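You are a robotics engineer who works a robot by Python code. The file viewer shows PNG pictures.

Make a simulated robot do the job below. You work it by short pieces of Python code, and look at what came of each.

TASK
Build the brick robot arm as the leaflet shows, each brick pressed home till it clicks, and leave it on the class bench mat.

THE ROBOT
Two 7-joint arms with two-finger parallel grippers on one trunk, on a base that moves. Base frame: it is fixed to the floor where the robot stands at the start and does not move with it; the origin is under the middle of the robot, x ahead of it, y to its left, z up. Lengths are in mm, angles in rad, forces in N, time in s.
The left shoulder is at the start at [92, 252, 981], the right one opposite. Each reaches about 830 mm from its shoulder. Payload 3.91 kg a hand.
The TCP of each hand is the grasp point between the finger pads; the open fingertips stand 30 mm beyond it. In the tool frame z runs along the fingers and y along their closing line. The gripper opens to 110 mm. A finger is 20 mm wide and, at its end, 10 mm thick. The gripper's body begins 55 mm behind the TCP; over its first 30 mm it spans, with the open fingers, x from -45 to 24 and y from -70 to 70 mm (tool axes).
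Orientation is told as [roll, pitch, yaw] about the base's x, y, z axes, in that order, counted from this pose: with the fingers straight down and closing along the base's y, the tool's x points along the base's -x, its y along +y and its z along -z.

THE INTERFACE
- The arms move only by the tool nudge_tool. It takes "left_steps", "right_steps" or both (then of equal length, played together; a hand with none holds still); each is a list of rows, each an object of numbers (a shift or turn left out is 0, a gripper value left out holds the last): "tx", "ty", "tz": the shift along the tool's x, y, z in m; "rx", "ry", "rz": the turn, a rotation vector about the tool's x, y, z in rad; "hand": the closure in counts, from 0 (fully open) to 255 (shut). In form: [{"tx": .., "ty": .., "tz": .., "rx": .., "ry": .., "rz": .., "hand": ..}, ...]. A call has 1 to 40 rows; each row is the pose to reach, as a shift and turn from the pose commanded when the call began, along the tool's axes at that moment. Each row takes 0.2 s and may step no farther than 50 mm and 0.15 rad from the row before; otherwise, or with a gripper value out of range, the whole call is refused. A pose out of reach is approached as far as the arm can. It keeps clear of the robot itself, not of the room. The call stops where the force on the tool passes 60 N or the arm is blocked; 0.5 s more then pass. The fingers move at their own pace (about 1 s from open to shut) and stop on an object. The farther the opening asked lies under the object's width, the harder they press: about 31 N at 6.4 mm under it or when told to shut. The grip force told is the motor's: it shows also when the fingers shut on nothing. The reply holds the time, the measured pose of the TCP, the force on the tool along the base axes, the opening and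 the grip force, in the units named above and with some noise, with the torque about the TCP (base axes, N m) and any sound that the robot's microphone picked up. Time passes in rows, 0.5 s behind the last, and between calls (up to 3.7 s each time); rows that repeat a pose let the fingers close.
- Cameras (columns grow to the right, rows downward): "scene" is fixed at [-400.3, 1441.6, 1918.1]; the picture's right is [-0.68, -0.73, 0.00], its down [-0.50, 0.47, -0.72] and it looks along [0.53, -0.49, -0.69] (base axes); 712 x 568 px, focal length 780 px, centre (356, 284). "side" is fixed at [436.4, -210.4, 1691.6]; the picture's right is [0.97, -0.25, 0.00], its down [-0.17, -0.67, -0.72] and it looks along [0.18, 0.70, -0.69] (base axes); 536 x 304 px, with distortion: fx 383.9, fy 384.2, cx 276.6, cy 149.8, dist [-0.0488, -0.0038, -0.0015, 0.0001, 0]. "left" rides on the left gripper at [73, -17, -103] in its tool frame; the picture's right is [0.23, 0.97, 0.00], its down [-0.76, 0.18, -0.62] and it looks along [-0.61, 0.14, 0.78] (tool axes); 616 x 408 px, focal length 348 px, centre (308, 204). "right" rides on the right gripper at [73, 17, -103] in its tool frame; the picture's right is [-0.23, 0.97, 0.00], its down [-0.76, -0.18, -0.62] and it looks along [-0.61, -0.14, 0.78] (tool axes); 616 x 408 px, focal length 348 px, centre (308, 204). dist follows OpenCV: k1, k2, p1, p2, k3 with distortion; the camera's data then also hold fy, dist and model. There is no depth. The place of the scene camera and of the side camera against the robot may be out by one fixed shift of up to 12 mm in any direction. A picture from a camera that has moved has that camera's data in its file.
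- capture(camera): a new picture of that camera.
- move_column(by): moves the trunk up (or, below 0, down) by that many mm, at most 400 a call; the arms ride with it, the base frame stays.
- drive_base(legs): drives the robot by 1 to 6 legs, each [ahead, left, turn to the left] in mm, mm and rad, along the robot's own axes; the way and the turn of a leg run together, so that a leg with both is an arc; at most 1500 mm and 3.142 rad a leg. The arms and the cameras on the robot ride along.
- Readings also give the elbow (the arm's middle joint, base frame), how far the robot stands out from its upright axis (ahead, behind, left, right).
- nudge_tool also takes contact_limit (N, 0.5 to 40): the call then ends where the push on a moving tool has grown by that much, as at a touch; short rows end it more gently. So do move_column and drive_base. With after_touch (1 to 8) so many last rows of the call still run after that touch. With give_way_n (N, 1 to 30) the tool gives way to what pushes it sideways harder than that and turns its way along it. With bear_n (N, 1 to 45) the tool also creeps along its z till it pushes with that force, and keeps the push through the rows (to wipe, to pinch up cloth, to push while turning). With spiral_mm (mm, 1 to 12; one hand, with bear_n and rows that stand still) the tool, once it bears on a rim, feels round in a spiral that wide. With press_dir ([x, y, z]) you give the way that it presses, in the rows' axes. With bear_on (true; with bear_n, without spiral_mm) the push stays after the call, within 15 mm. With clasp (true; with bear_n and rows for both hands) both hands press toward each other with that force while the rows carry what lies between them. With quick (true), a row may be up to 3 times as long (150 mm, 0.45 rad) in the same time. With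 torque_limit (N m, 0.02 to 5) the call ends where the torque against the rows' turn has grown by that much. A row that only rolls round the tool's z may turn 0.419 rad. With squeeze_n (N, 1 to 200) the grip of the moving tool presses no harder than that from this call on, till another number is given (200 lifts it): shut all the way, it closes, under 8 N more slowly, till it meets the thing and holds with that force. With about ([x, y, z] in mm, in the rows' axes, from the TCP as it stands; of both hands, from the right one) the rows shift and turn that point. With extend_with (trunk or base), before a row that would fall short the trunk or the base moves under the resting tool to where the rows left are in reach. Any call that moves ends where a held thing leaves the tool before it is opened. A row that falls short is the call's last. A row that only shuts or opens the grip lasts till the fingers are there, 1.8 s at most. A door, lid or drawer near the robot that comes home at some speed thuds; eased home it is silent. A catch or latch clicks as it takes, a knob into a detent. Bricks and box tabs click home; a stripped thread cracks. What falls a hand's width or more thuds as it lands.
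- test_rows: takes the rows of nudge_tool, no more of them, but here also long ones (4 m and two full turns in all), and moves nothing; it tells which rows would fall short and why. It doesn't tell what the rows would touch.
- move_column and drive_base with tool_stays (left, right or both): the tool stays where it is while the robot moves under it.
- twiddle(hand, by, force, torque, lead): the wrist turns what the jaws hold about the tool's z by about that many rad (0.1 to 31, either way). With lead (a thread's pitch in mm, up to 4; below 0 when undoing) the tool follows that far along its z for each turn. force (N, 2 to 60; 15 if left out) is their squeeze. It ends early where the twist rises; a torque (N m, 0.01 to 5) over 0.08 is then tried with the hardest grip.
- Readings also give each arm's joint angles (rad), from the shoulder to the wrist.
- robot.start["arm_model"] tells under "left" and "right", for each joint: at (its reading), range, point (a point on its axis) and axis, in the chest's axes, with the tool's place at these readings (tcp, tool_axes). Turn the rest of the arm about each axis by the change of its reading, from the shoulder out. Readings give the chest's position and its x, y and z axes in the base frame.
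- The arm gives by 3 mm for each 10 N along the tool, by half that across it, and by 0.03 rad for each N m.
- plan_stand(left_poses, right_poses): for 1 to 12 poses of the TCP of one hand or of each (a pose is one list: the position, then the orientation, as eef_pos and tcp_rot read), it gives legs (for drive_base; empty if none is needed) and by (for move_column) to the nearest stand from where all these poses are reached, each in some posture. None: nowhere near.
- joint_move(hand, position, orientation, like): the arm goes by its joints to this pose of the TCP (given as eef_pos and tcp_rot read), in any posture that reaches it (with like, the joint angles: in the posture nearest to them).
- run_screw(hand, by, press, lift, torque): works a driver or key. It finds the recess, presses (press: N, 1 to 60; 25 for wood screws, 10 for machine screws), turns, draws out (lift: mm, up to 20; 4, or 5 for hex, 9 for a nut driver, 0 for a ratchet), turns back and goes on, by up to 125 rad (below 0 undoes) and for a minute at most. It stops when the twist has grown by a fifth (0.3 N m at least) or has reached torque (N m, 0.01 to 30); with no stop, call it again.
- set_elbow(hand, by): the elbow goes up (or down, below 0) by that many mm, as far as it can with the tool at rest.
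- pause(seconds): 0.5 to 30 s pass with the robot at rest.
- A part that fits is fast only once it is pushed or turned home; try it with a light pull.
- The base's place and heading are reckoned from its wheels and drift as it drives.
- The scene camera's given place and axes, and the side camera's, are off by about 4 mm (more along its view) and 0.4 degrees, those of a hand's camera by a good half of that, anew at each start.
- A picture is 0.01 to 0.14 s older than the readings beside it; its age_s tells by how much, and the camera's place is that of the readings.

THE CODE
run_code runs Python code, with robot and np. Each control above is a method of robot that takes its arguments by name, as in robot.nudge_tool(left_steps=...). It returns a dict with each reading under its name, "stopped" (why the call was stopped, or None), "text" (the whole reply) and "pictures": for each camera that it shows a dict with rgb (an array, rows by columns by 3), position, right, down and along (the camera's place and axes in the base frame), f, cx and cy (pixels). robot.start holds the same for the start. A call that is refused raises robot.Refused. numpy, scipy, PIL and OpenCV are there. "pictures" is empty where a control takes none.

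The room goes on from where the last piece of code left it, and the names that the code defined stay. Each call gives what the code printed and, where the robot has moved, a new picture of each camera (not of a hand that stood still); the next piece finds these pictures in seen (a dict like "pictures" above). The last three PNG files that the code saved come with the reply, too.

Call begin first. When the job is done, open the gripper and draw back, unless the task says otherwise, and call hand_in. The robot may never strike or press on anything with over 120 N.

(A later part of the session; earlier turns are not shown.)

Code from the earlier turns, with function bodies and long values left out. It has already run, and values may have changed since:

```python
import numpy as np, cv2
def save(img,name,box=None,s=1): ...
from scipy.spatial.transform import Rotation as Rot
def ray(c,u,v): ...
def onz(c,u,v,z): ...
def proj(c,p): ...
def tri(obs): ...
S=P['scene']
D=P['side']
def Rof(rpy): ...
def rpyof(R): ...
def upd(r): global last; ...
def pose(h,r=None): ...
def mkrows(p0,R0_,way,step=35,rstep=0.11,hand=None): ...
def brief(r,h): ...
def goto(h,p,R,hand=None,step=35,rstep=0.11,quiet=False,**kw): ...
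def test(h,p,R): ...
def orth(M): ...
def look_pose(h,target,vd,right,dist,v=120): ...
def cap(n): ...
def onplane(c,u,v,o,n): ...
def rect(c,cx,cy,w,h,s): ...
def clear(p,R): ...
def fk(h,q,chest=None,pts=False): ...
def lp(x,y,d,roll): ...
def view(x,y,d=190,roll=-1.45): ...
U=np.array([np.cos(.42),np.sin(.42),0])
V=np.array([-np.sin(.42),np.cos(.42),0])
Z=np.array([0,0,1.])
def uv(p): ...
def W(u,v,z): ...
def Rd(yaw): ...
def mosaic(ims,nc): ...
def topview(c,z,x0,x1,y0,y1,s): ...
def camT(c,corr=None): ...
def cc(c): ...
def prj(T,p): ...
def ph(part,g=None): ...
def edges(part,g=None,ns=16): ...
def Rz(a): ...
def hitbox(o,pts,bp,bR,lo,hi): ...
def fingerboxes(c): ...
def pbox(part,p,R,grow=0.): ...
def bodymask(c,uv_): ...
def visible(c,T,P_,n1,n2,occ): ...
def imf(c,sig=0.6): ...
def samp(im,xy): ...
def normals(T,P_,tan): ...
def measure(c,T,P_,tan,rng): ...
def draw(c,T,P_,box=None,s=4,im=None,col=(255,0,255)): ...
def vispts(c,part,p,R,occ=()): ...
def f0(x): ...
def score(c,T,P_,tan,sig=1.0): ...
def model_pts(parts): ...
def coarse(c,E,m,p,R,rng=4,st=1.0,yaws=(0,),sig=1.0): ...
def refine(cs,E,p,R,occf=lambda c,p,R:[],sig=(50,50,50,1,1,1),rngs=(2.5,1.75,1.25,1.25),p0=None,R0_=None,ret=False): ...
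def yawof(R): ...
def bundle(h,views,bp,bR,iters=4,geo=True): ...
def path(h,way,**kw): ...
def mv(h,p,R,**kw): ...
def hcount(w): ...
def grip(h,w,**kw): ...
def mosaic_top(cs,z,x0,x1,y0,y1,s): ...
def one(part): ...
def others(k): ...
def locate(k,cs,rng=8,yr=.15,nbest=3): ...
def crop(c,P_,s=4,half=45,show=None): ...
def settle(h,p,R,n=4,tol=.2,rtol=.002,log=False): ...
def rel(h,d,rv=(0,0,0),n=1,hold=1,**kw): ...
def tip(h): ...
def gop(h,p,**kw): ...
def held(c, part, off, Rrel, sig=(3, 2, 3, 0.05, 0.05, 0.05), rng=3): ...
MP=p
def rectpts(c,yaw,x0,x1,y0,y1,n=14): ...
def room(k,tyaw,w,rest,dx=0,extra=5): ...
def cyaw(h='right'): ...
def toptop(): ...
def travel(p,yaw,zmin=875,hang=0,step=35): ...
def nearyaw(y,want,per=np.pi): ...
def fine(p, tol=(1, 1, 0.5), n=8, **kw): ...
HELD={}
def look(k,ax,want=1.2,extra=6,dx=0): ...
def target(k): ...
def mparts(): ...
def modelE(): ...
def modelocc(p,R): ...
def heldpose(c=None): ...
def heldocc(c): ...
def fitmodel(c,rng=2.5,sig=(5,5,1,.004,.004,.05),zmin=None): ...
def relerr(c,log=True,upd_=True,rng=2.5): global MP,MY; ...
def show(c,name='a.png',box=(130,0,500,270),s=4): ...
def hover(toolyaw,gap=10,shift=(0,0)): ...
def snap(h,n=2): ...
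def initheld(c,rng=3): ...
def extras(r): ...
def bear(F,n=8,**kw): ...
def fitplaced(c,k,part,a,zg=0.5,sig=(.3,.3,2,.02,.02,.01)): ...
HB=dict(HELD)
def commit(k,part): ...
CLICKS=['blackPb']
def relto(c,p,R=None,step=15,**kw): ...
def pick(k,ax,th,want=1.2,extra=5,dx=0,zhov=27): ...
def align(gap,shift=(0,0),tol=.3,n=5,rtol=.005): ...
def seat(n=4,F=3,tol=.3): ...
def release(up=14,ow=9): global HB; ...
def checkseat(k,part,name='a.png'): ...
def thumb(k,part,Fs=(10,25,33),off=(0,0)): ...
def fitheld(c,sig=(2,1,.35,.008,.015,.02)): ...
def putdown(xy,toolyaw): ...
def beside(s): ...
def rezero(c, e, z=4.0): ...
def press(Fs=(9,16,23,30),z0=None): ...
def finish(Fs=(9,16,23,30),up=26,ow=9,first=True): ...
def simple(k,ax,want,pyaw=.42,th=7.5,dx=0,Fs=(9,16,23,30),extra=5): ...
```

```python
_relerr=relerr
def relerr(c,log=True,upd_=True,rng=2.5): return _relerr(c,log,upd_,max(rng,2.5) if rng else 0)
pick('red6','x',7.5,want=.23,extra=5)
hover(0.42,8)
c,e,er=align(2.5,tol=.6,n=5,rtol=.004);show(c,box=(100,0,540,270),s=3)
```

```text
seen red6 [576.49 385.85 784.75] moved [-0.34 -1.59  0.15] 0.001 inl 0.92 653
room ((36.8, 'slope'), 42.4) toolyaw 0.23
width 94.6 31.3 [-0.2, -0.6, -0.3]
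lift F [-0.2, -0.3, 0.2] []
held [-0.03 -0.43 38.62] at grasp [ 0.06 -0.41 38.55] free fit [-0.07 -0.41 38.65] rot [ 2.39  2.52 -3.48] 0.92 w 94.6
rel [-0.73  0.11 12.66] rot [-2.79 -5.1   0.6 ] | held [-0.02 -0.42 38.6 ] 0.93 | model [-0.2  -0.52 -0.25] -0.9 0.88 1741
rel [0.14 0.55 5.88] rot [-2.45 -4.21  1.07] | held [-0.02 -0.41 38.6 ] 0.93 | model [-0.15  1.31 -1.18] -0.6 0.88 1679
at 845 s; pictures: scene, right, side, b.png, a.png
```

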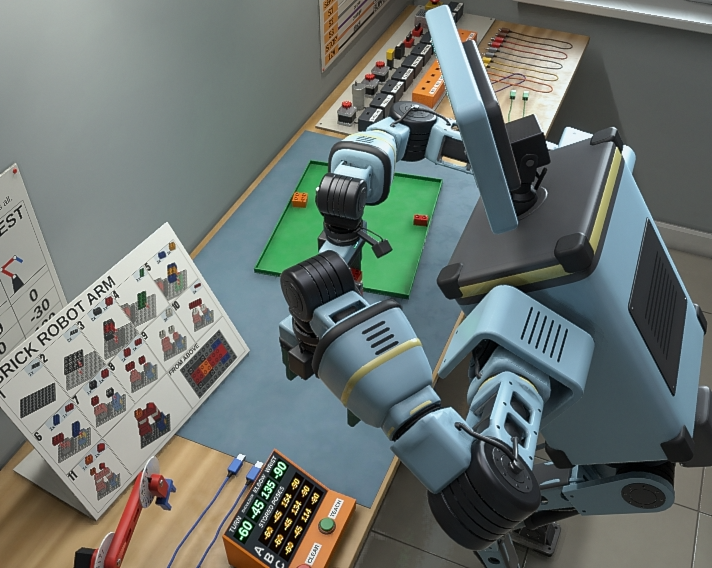

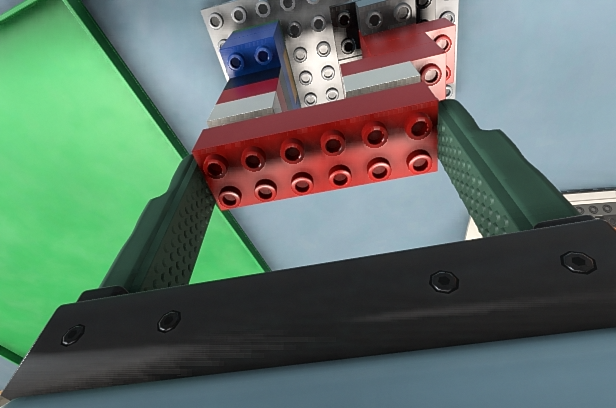

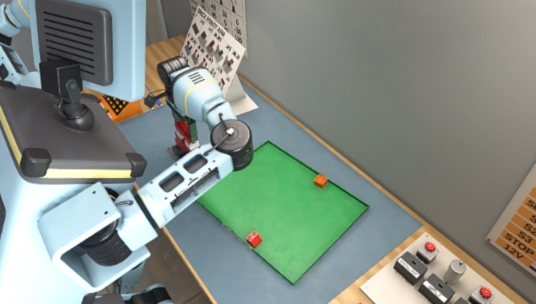

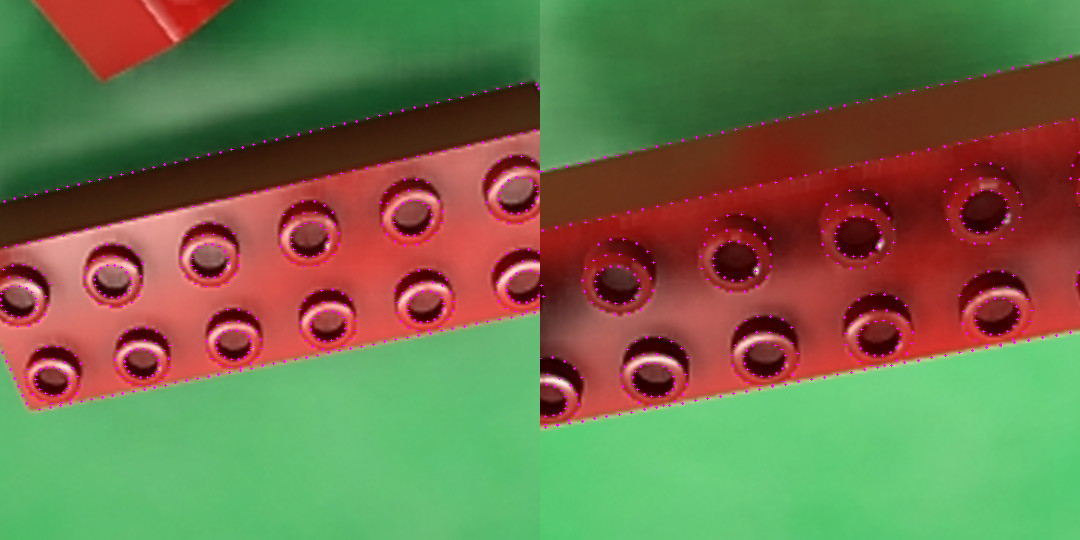

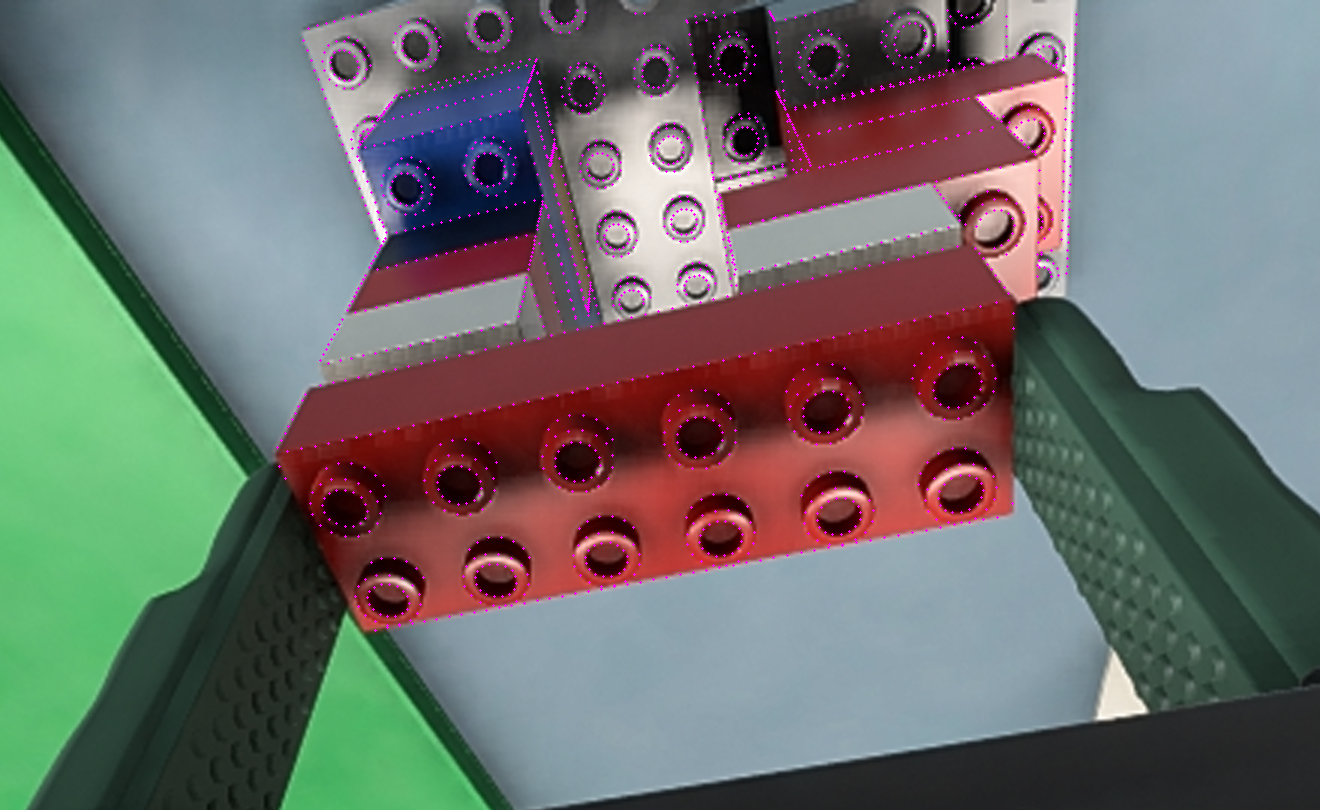

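```python
c,e,er=seat()
ck,c,e=press((10,20,28,34),e[2]);print(ck);show(c,box=(100,0,540,270),s=3)
```

```text
bear 3 F [0.1, 0.3, 2.8] z 932.5 w 94.6 []
rel [0.04 0.13 3.37] rot [-1.95 -2.67 -0.01] | held [-0.04 -0.42 38.61] 0.93 | model [ 0.32 -0.85 -0.68] 2.2 0.89 1685
bear 10 F [0.2, -1.0, 8.3] z 932.2 w 94.6 []
rel [0.03 0.15 3.05] rot [ 0.22 -2.57 -0.33] | held [-0.05 -0.42 38.61] 0.94 | model [-0.05  0.03 -0.71] 0.1 0.9 1682
bear 20 F [0.6, -1.3, 19.8] z 931.1 w 94.6 []
rel [-0.    0.2   2.62] rot [ 2.86 -1.84 -0.2 ] | held [-0.06 -0.42 38.6 ] 0.93 | model [ 0.22 -0.03 -1.07] -1.7 0.9 1643
bear 28 F [0.8, -0.7, 29.6] z 928.4 w 94.6 ['heard: click']
rel [-0.02  0.16 -0.09] rot [ 3.96 -1.88 -0.13] | held [-0.07 -0.42 38.59] 0.92 | model [ 0.21  0.75 -0.3 ] 1.5 0.89 1638
CLICK
True
at 854 s; pictures: scene, right, side, a.png
```

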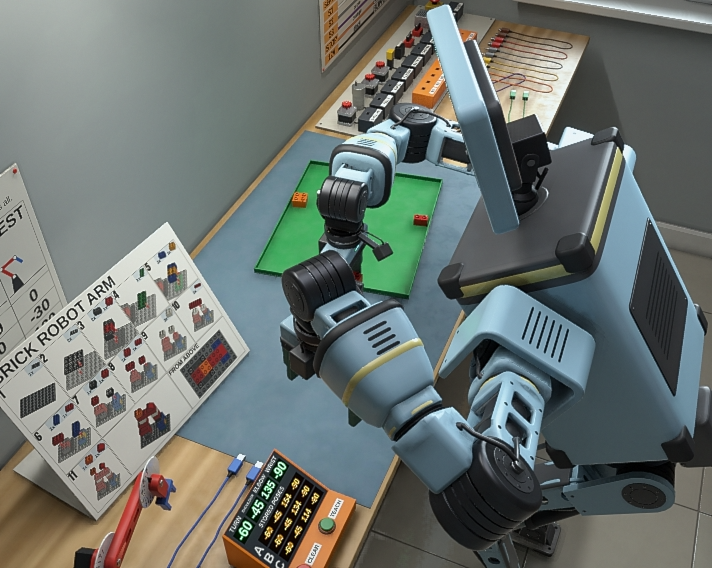

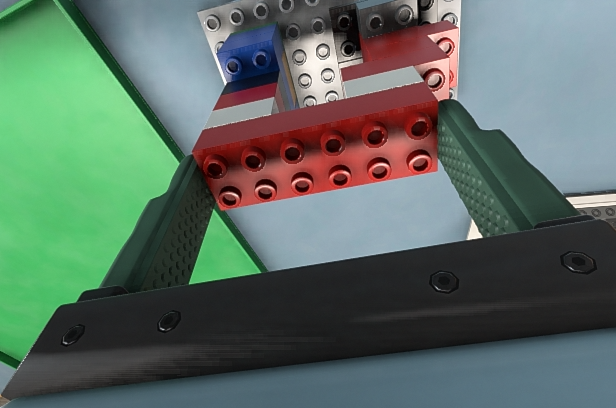

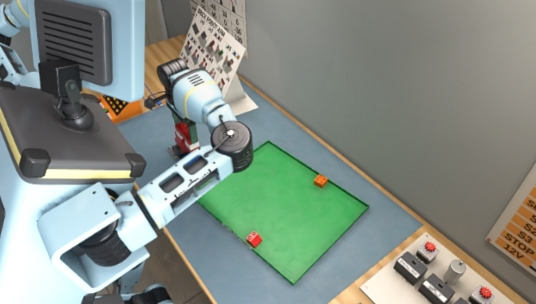

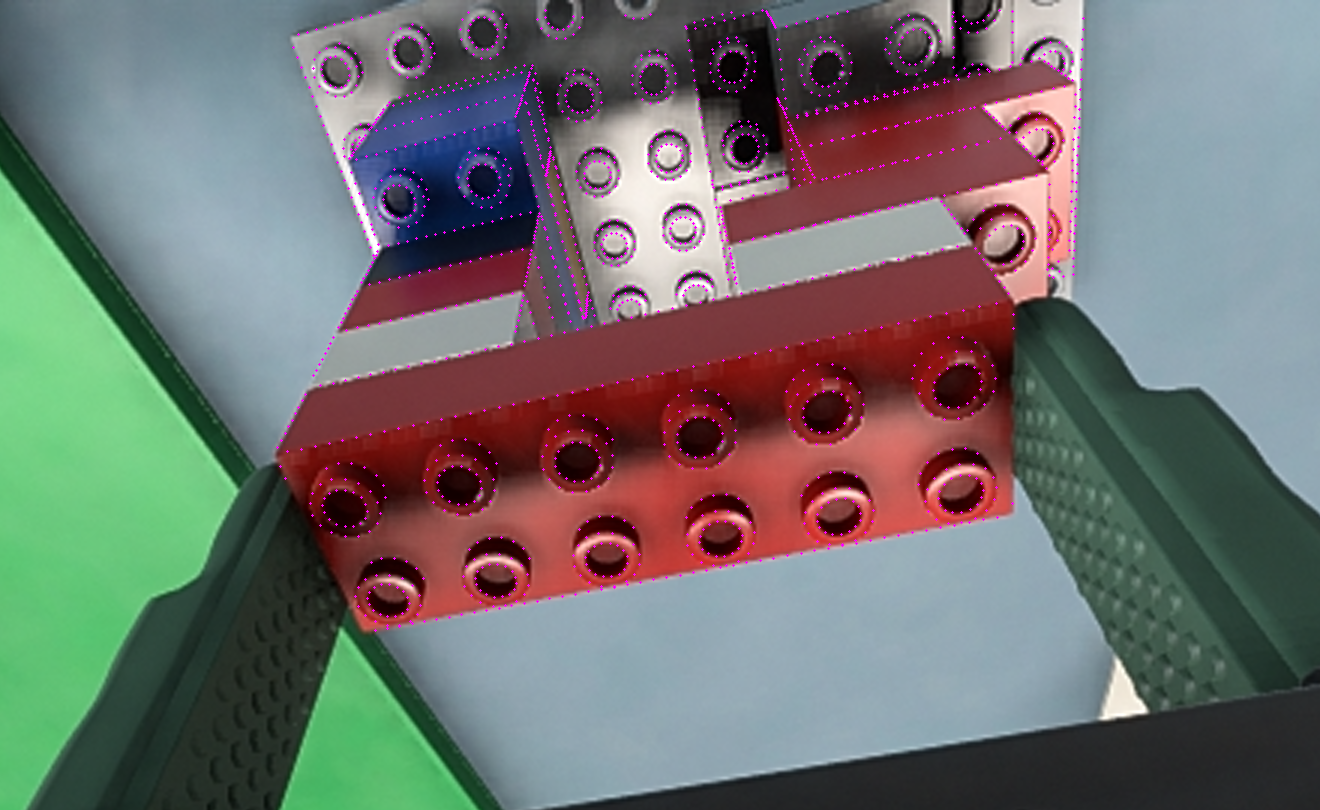

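```python
bear(34,5)
release(26,14);c,e,p,R=checkseat('red6',HB['part']);commit('red6',HB['part']);CLICKS.append('red6')
simple('orange','y',.69)
```

```text
bear 34 F [2.4, -1.0, 32.5] z 928.4 w 94.6 []
bear 1.5 F [-0.6, -0.7, 1.7] z 928.5 w 94.6 []
open 108.6 [0.5, 0.5, 0.3] []
seat red6 [-0.    0.01 -0.  ] [ 1.16 -0.59 -0.98] 0.9
seen orange [772.82 518.3  784.59] moved [ 1.24 -1.15 -0.01] 0.002 inl 0.89 252
room ((99, ''), 8.9) toolyaw 0.69
width 30.4 30.9 [-0.7, 0.3, 0.5]
lift F [0.0, -0.1, 0.8] []
held [-0.32 -0.57 39.45] at grasp [-0.4  -0.58 39.55] free fit [ 0.2  -0.48 38.61] rot [0.25 1.04 6.81] 0.85 w 30.4
rel [-0.93 -0.76 13.09] rot [-1.39 -2.62 11.46] | held [-0.31 -0.59 39.4 ] 0.89 | model [ 0.38  0.49 -0.96] -0.2 0.91 2274
rel [ 0.42 -0.12  7.66] rot [-0.52 -2.51  4.36] | held [-0.31 -0.63 39.4 ] 0.83 | model [-0.41 -1.71  0.21] -0.8 0.91 2249
rel [ 0.44 -0.04  6.56] rot [-0.82 -2.49  3.74] | held [-0.32 -0.62 39.41] 0.83 | model [ 0.74  1.28 -0.61] 0.0 0.91 2251
bear 3 F [0.2, 0.1, 3.3] z 950.1 w 30.4 []
rel [0.17 0.59 2.01] rot [ 0.35 -1.27  2.03] | held [-0.32 -0.61 39.41] 0.82 | model [-0.75 -0.5  -0.64] 0.4 0.9 2251
bear 9 F [0.2, -0.3, 7.7] z 949.7 w 30.4 []
rel [0.18 0.59 1.62] rot [ 0.33 -0.35  1.12] | held [-0.31 -0.62 39.4 ] 0.83 | model [-0.01 -0.03 -0.63] 0.1 0.9 2235
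bear 16 F [1.0, -0.4, 15.2] z 946.9 w 30.4 ['heard: click']
rel [ 0.12  0.62 -1.13] rot [ 2.86 -0.81  2.63] | held [-0.39 -0.62 39.43] 0.85 | model [-0.14  1.21  0.85] -0.1 0.91 2249
CLICK
bear 1.5 F [0.6, 0.1, 2.5] z 947.0 w 30.4 []
open 39.5 [-0.4, 0.1, -0.2] []
seat orange [-0.    0.   -0.01] [ 4.46 -1.07  1.73] 0.92
orange True [2.424, -0.058, -1.417, 1.487, 1.81, -1.724, 1.607] [481.7, 472.1, 1109.5] [92.0, 519.9, 1034.3]
at 892 s; pictures: scene, right, side, b.png, a.png
```

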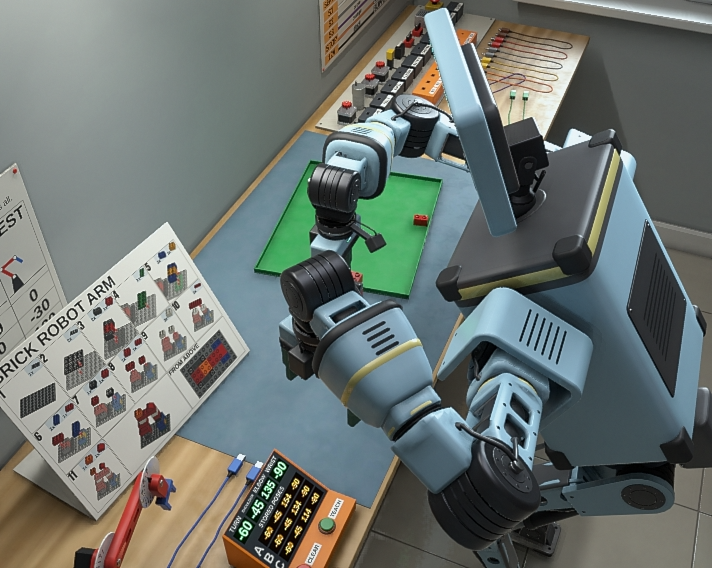

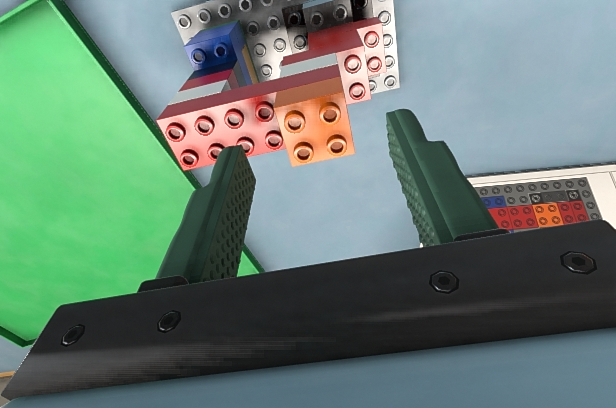

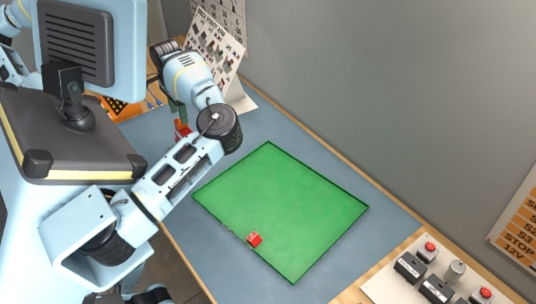

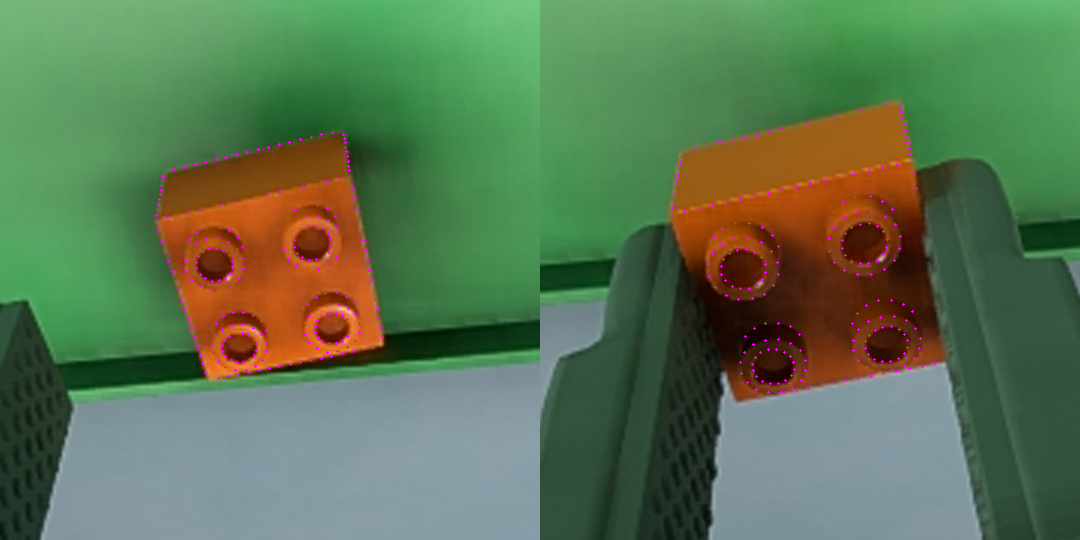

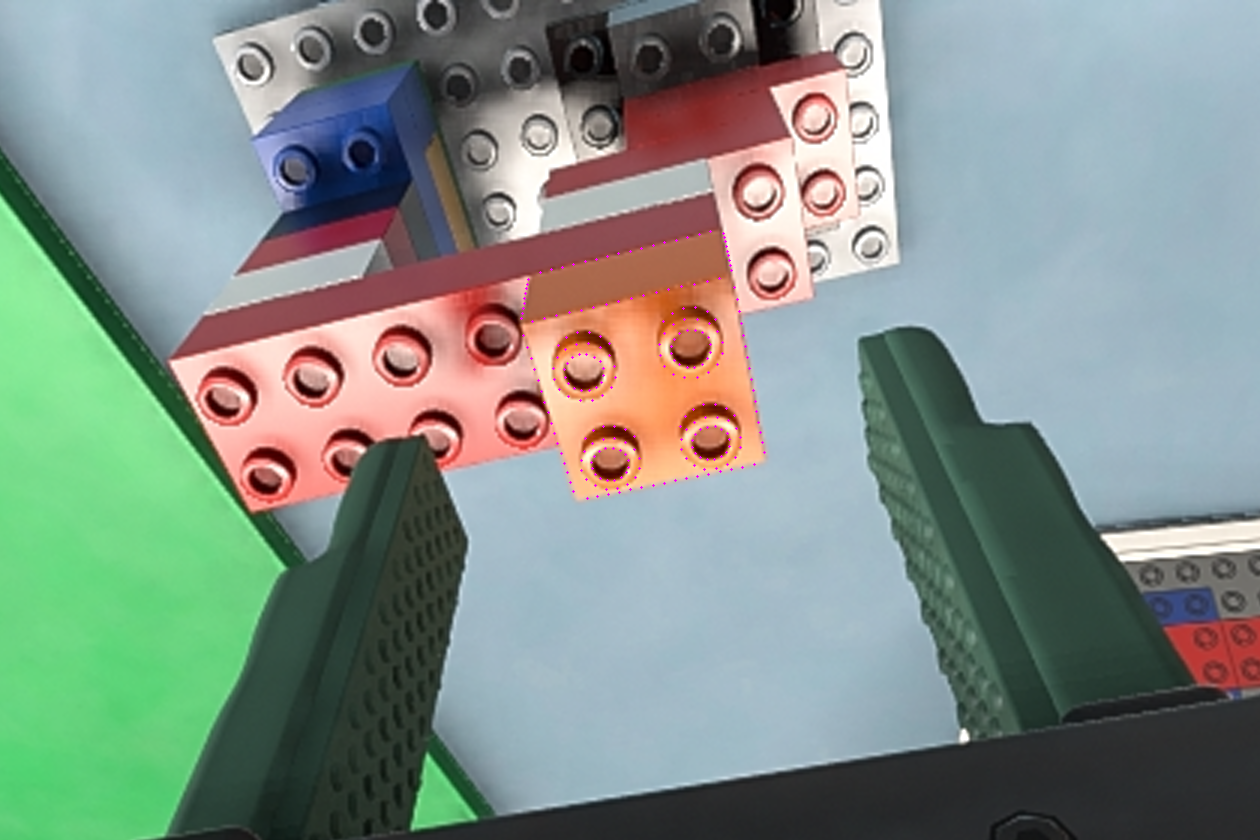

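```python
pick('slope','y',10.8,want=2.21,dx=-4,extra=4)
print('a',HELD['a'])
hover(1.99,8)
c,e,er=align(2.5,tol=.6,n=4);show(c)
```

```text
seen slope [526.04 363.68 784.62] moved [-0.7  -0.65  0.02] 0.0 inl 0.85 161
room ((99, ''), -13.2) toolyaw 2.21
width 30.6 30.5 [-0.5, -0.7, 4.1]
lift F [0.0, 0.3, -0.1] []
held [ 5.1  -0.51 41.84] at grasp [ 5.06 -0.54 41.83] free fit [ 4.97 -0.61 42.02] rot [ 1.08  0.15 10.68] 0.8 w 30.6
a -3.141592653589793
rel [-1.37 -0.9  11.51] rot [ 4.56 -4.55 18.19] | held [ 5.12 -0.54 41.8 ] 0.8 | model [-0.29 -0.93 -0.36] -1.1 0.94 1445
rel [-0.37  0.35  6.13] rot [ 4.07 -3.92  0.26] | held [ 5.13 -0.53 41.81] 0.82 | model [ 0.08  0.52 -1.14] 1.1 0.93 1427
at 914 s; pictures: scene, right, side, b.png, a.png
```

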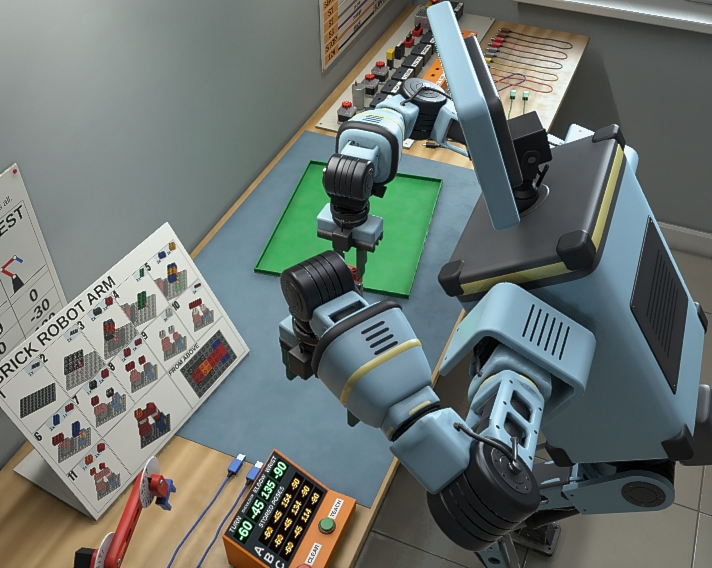

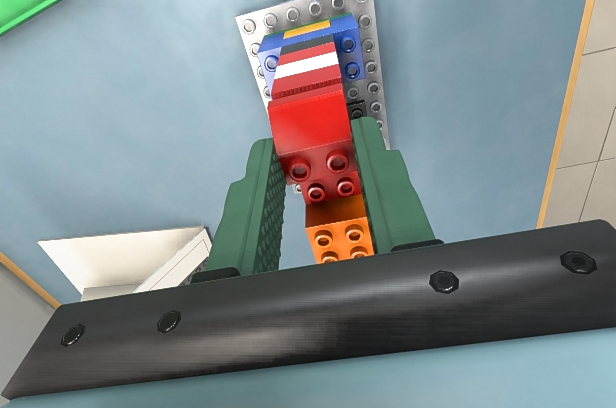

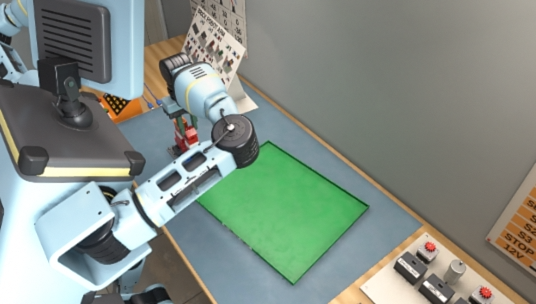

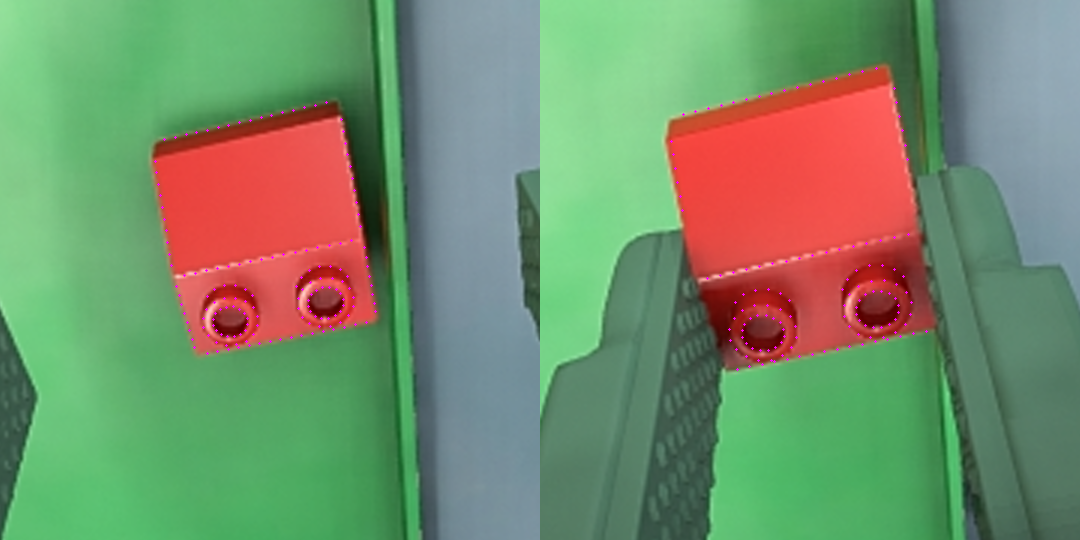

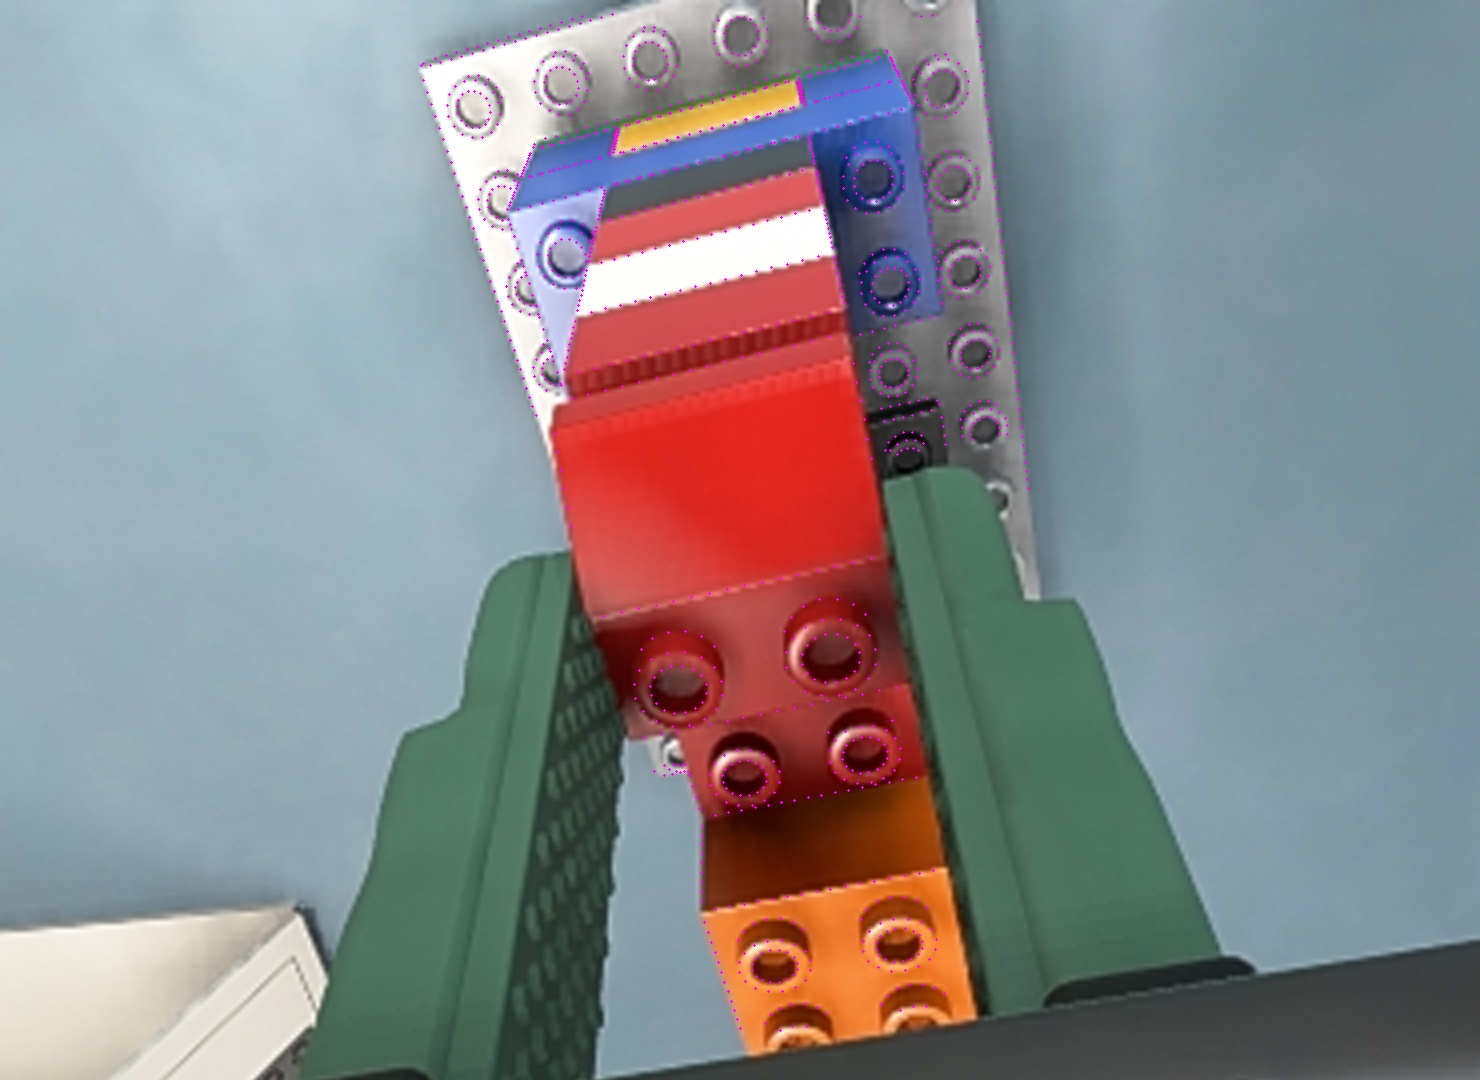

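```python
print(finish((9,16,21,26)),CLICKS,len(CLICKS))
```

```text
bear 3 F [0.2, 0.1, 3.2] z 955.5 w 30.6 []
rel [-0.08  0.04  2.98] rot [ 4.9  -3.48 -2.62] | held [ 5.15 -0.53 41.81] 0.81 | model [-0.48  0.61 -0.77] 1.5 0.94 1391
bear 9 F [-0.5, 0.1, 9.4] z 955.2 w 30.6 []
rel [-0.1   0.04  2.66] rot [ 6.38 -3.14 -3.09] | held [ 5.13 -0.54 41.81] 0.81 | model [-0.01 -0.07 -0.7 ] 0.2 0.94 1388
bear 16 F [0.8, -1.5, 15.8] z 951.1 w 30.6 ['heard: click']
rel [-0.17  0.05 -0.14] rot [ 6.26  0.41 -5.07] | held [ 5.04 -0.54 41.84] 0.78 | model [-0.33 -0.38  0.14] 0.3 0.93 1384
CLICK
bear 1.5 F [0.0, 0.0, 2.6] z 951.1 w 30.6 []
open 39.4 [-0.4, -0.4, 0.8] []
seat slope [ 0.   -0.    0.16] [4.18 4.96 0.56] 0.93
True ['blackPb', 'blackPa', 'red2c', 'grey1a', 'grey1b', 'green', 'yellow', 'blue1b', 'blue1a', 'red3b', 'blue4', 'red2b', 'black2', 'red3a', 'red2a', 'white_b', 'white_a', 'red6', 'orange', 'slope'] 20
at 925 s; pictures: scene, right, side, a.png
```

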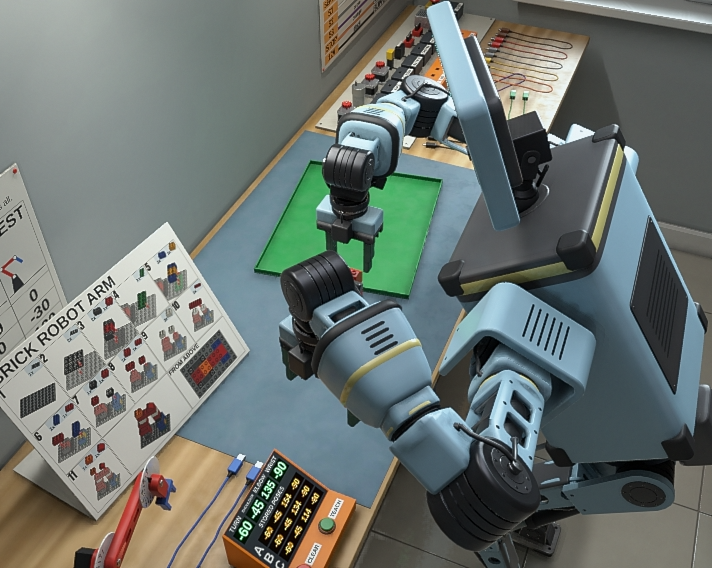

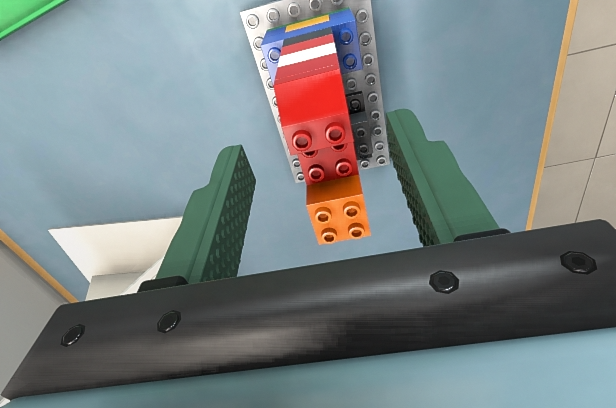

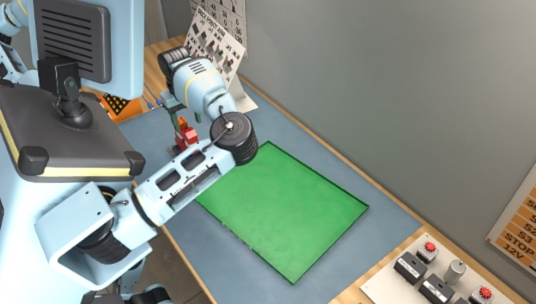

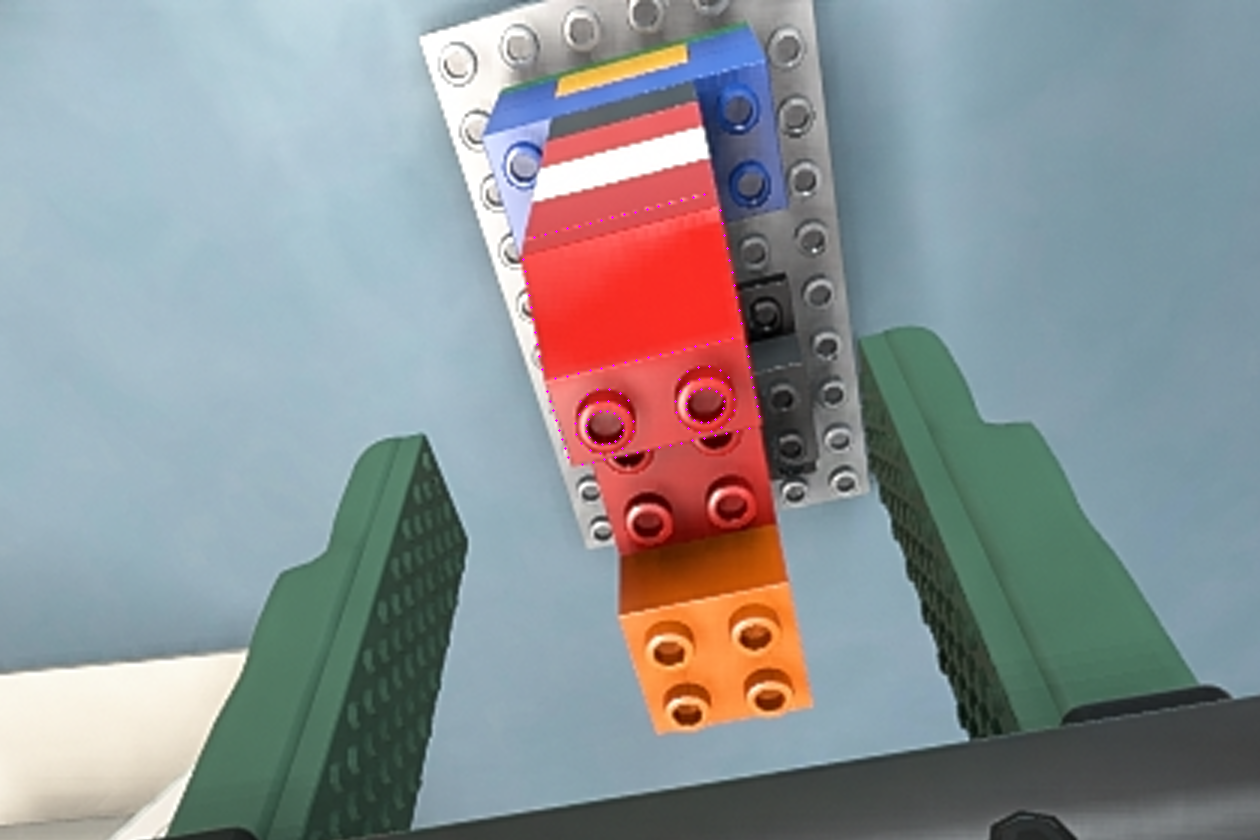

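```python
rel('right',(0,0,25),n=2);grip('right',110)
mv('right',W(720,300,1005),Rd(2.3),step=25)
vd=(-U*.55+V*.83)*np.cos(.52)-Z*np.sin(.52)
rt=np.cross(Z,vd)
p,R=look_pose('right',MP+Z*72,vd,rt,320,v=125)
print(uv(p),rpyof(R),uv(p-R[:,2]*190),test('right',p,R))
r=mv('right',p,R,step=25,rstep=.08)
c=snap('right',3);p_,R_,info=fitmodel(c,rng=4,sig=(5,5,2,.01,.01,.05));print(p_,uv(p_),Rot.from_matrix(R_).as_euler('xyz'),info['inl'],info['n'])
T=camT(c);im=cv2.resize(c['rgb'],None,fx=3,fy=3,interpolation=cv2.INTER_CUBIC)
save(np.hstack([im[:810,510:1380][::-1,::-1],draw(c,T,info['P'],None,3)[:810,510:1380][::-1,::-1]]),'a.png')
```

```text
[741.65 391.58 970.75] [-0.15 -0.58  2.85] [ 800.84  302.25 1127.65] every row is in reach
[384.59 744.37 783.14] [654.69 522.85 783.14] [ 0.   -0.   -1.16] 0.88 3051
at 932 s; pictures: scene, right, side, a.png
```

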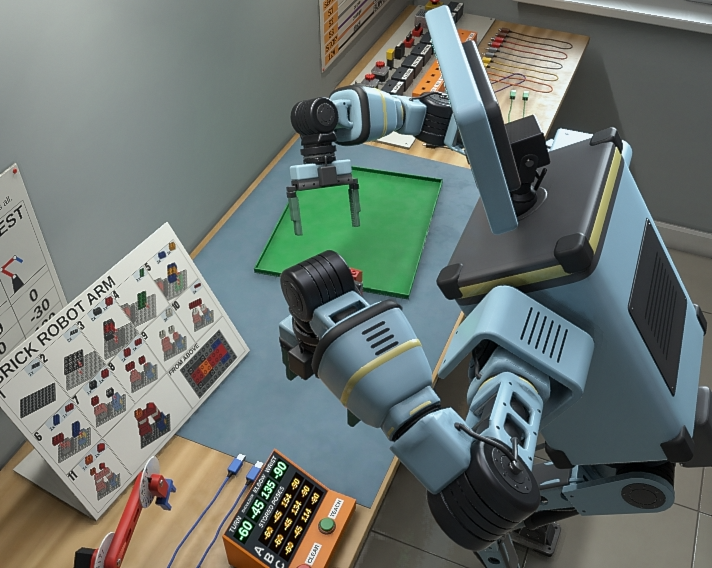

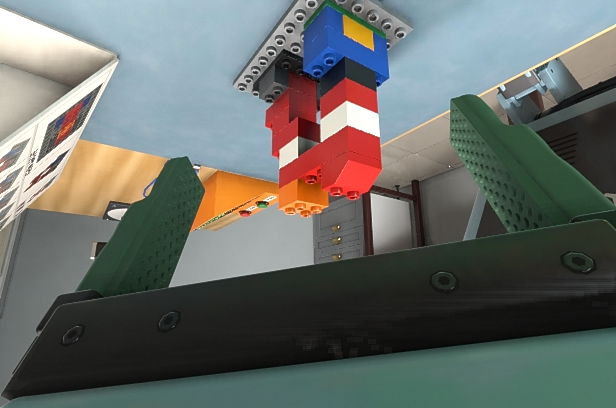

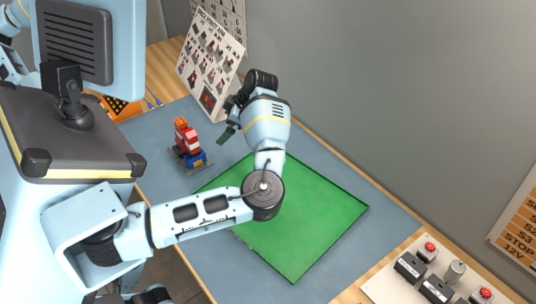

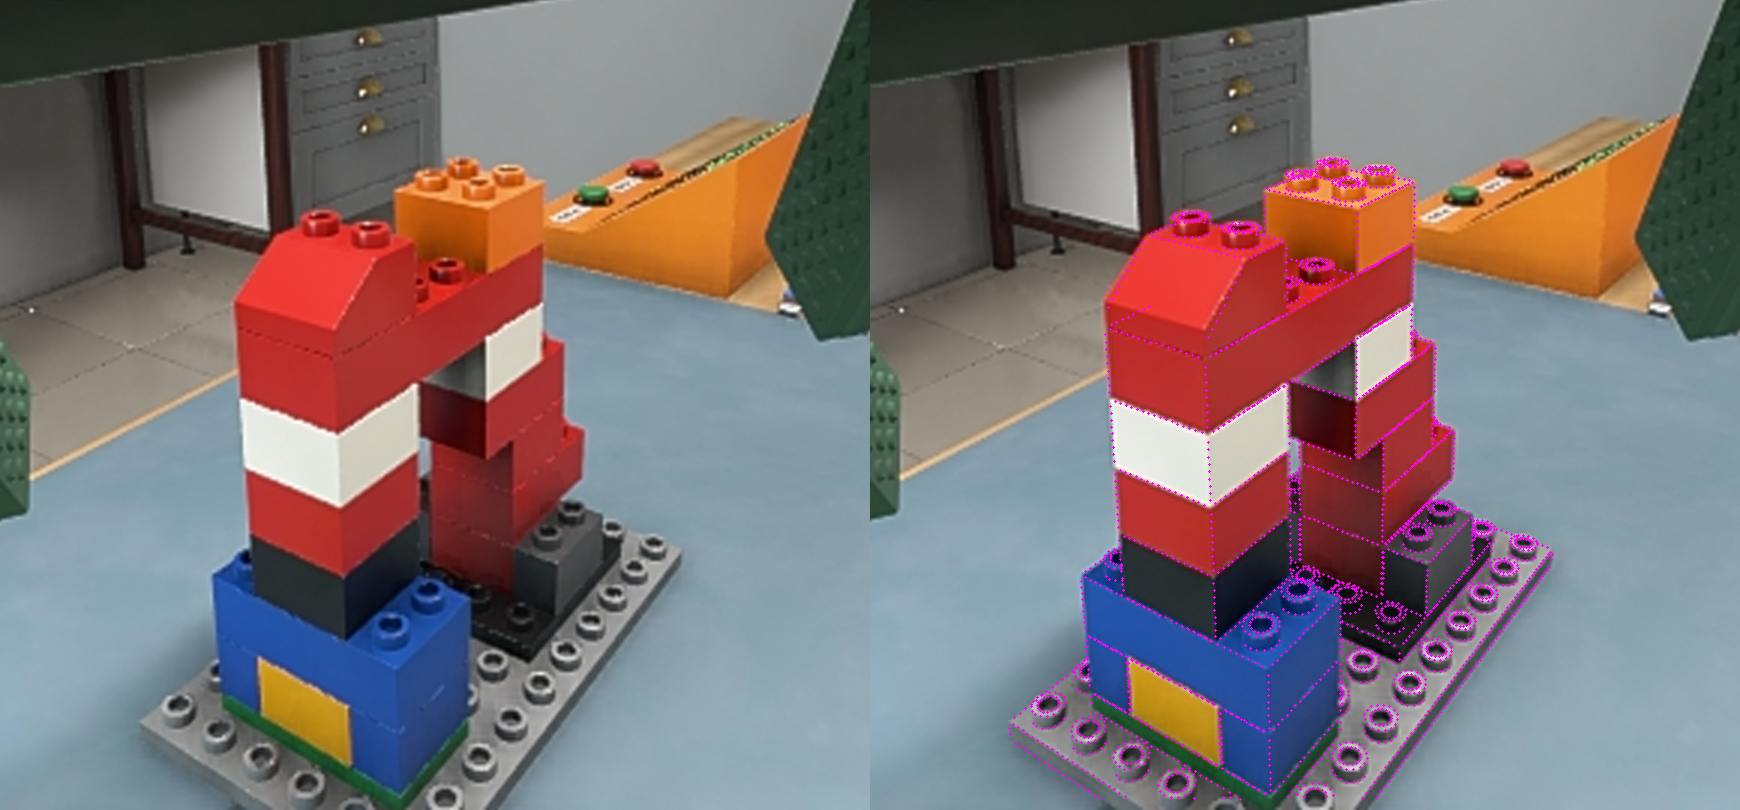

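```python
mv('right',W(700,150,985),Rd(1.5),step=25,rstep=.08)
r=upd(robot.drive_base(legs=[[-130,0,0]]));print(r['stopped'],extras(r))
r=upd(robot.pause(seconds=3));print(r['text'])
s=cap('scene');d=cap('side')
save(np.hstack([S['rgb'][:,:520],s['rgb'][:,:520]]),'a.png',None,1.5)
save(np.hstack([D['rgb'],d['rgb']]),'b.png',None,1.6)
```

```text
None []
clock: 940.7
left_eef_pos: [27.9, 951.3, 1080.6]
left_tcp_rot: [-0.001, -0.001, 1.627]
left_contact_force: [0.1, -0.1, 0.4]
left_mean force: [-0.09, 0.14, -0.04]
left_moment: [0.01, 0.04, -0.01]
left_width: 109.8
left_gripper_force: 0.1
left_joint angles: [1.014, 1.977, 0.183, 2.079, -0.913, 1.876, -1.368]
left_elbow: [-263.3, 969.5, 1160.6]
right_eef_pos: [462.5, 368.5, 985.0]
right_tcp_rot: [-0.002, -0.001, 1.506]
right_contact_force: [-0.8, 0.1, -0.8]
right_mean force: [0.19, 0.06, 0.05]
right_moment: [-0.02, 0.01, 0.03]
right_width: 109.6
right_gripper_force: 0.0
right_joint angles: [2.45, 0.986, -1.45, 1.908, 1.84, -1.847, -0.119]
right_elbow: [378.6, 81.4, 1084.2]
trunk travel left (down, up): [-283.0, 232.0]
robot x, y, heading: [-89.5, 436.7, 0.418]
stands out: [540.0, 318.0, 634.0, 583.0]
chest position: [-26.2, 466.8, 1033.5]
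chest axes: [[0.753, 0.3347, -0.5665], [-0.4062, 0.9138, 0.0], [0.5177, 0.2301, 0.824]]
stops so far: 1
at 941 s; pictures: scene, right, left, side, a.png, b.png
```

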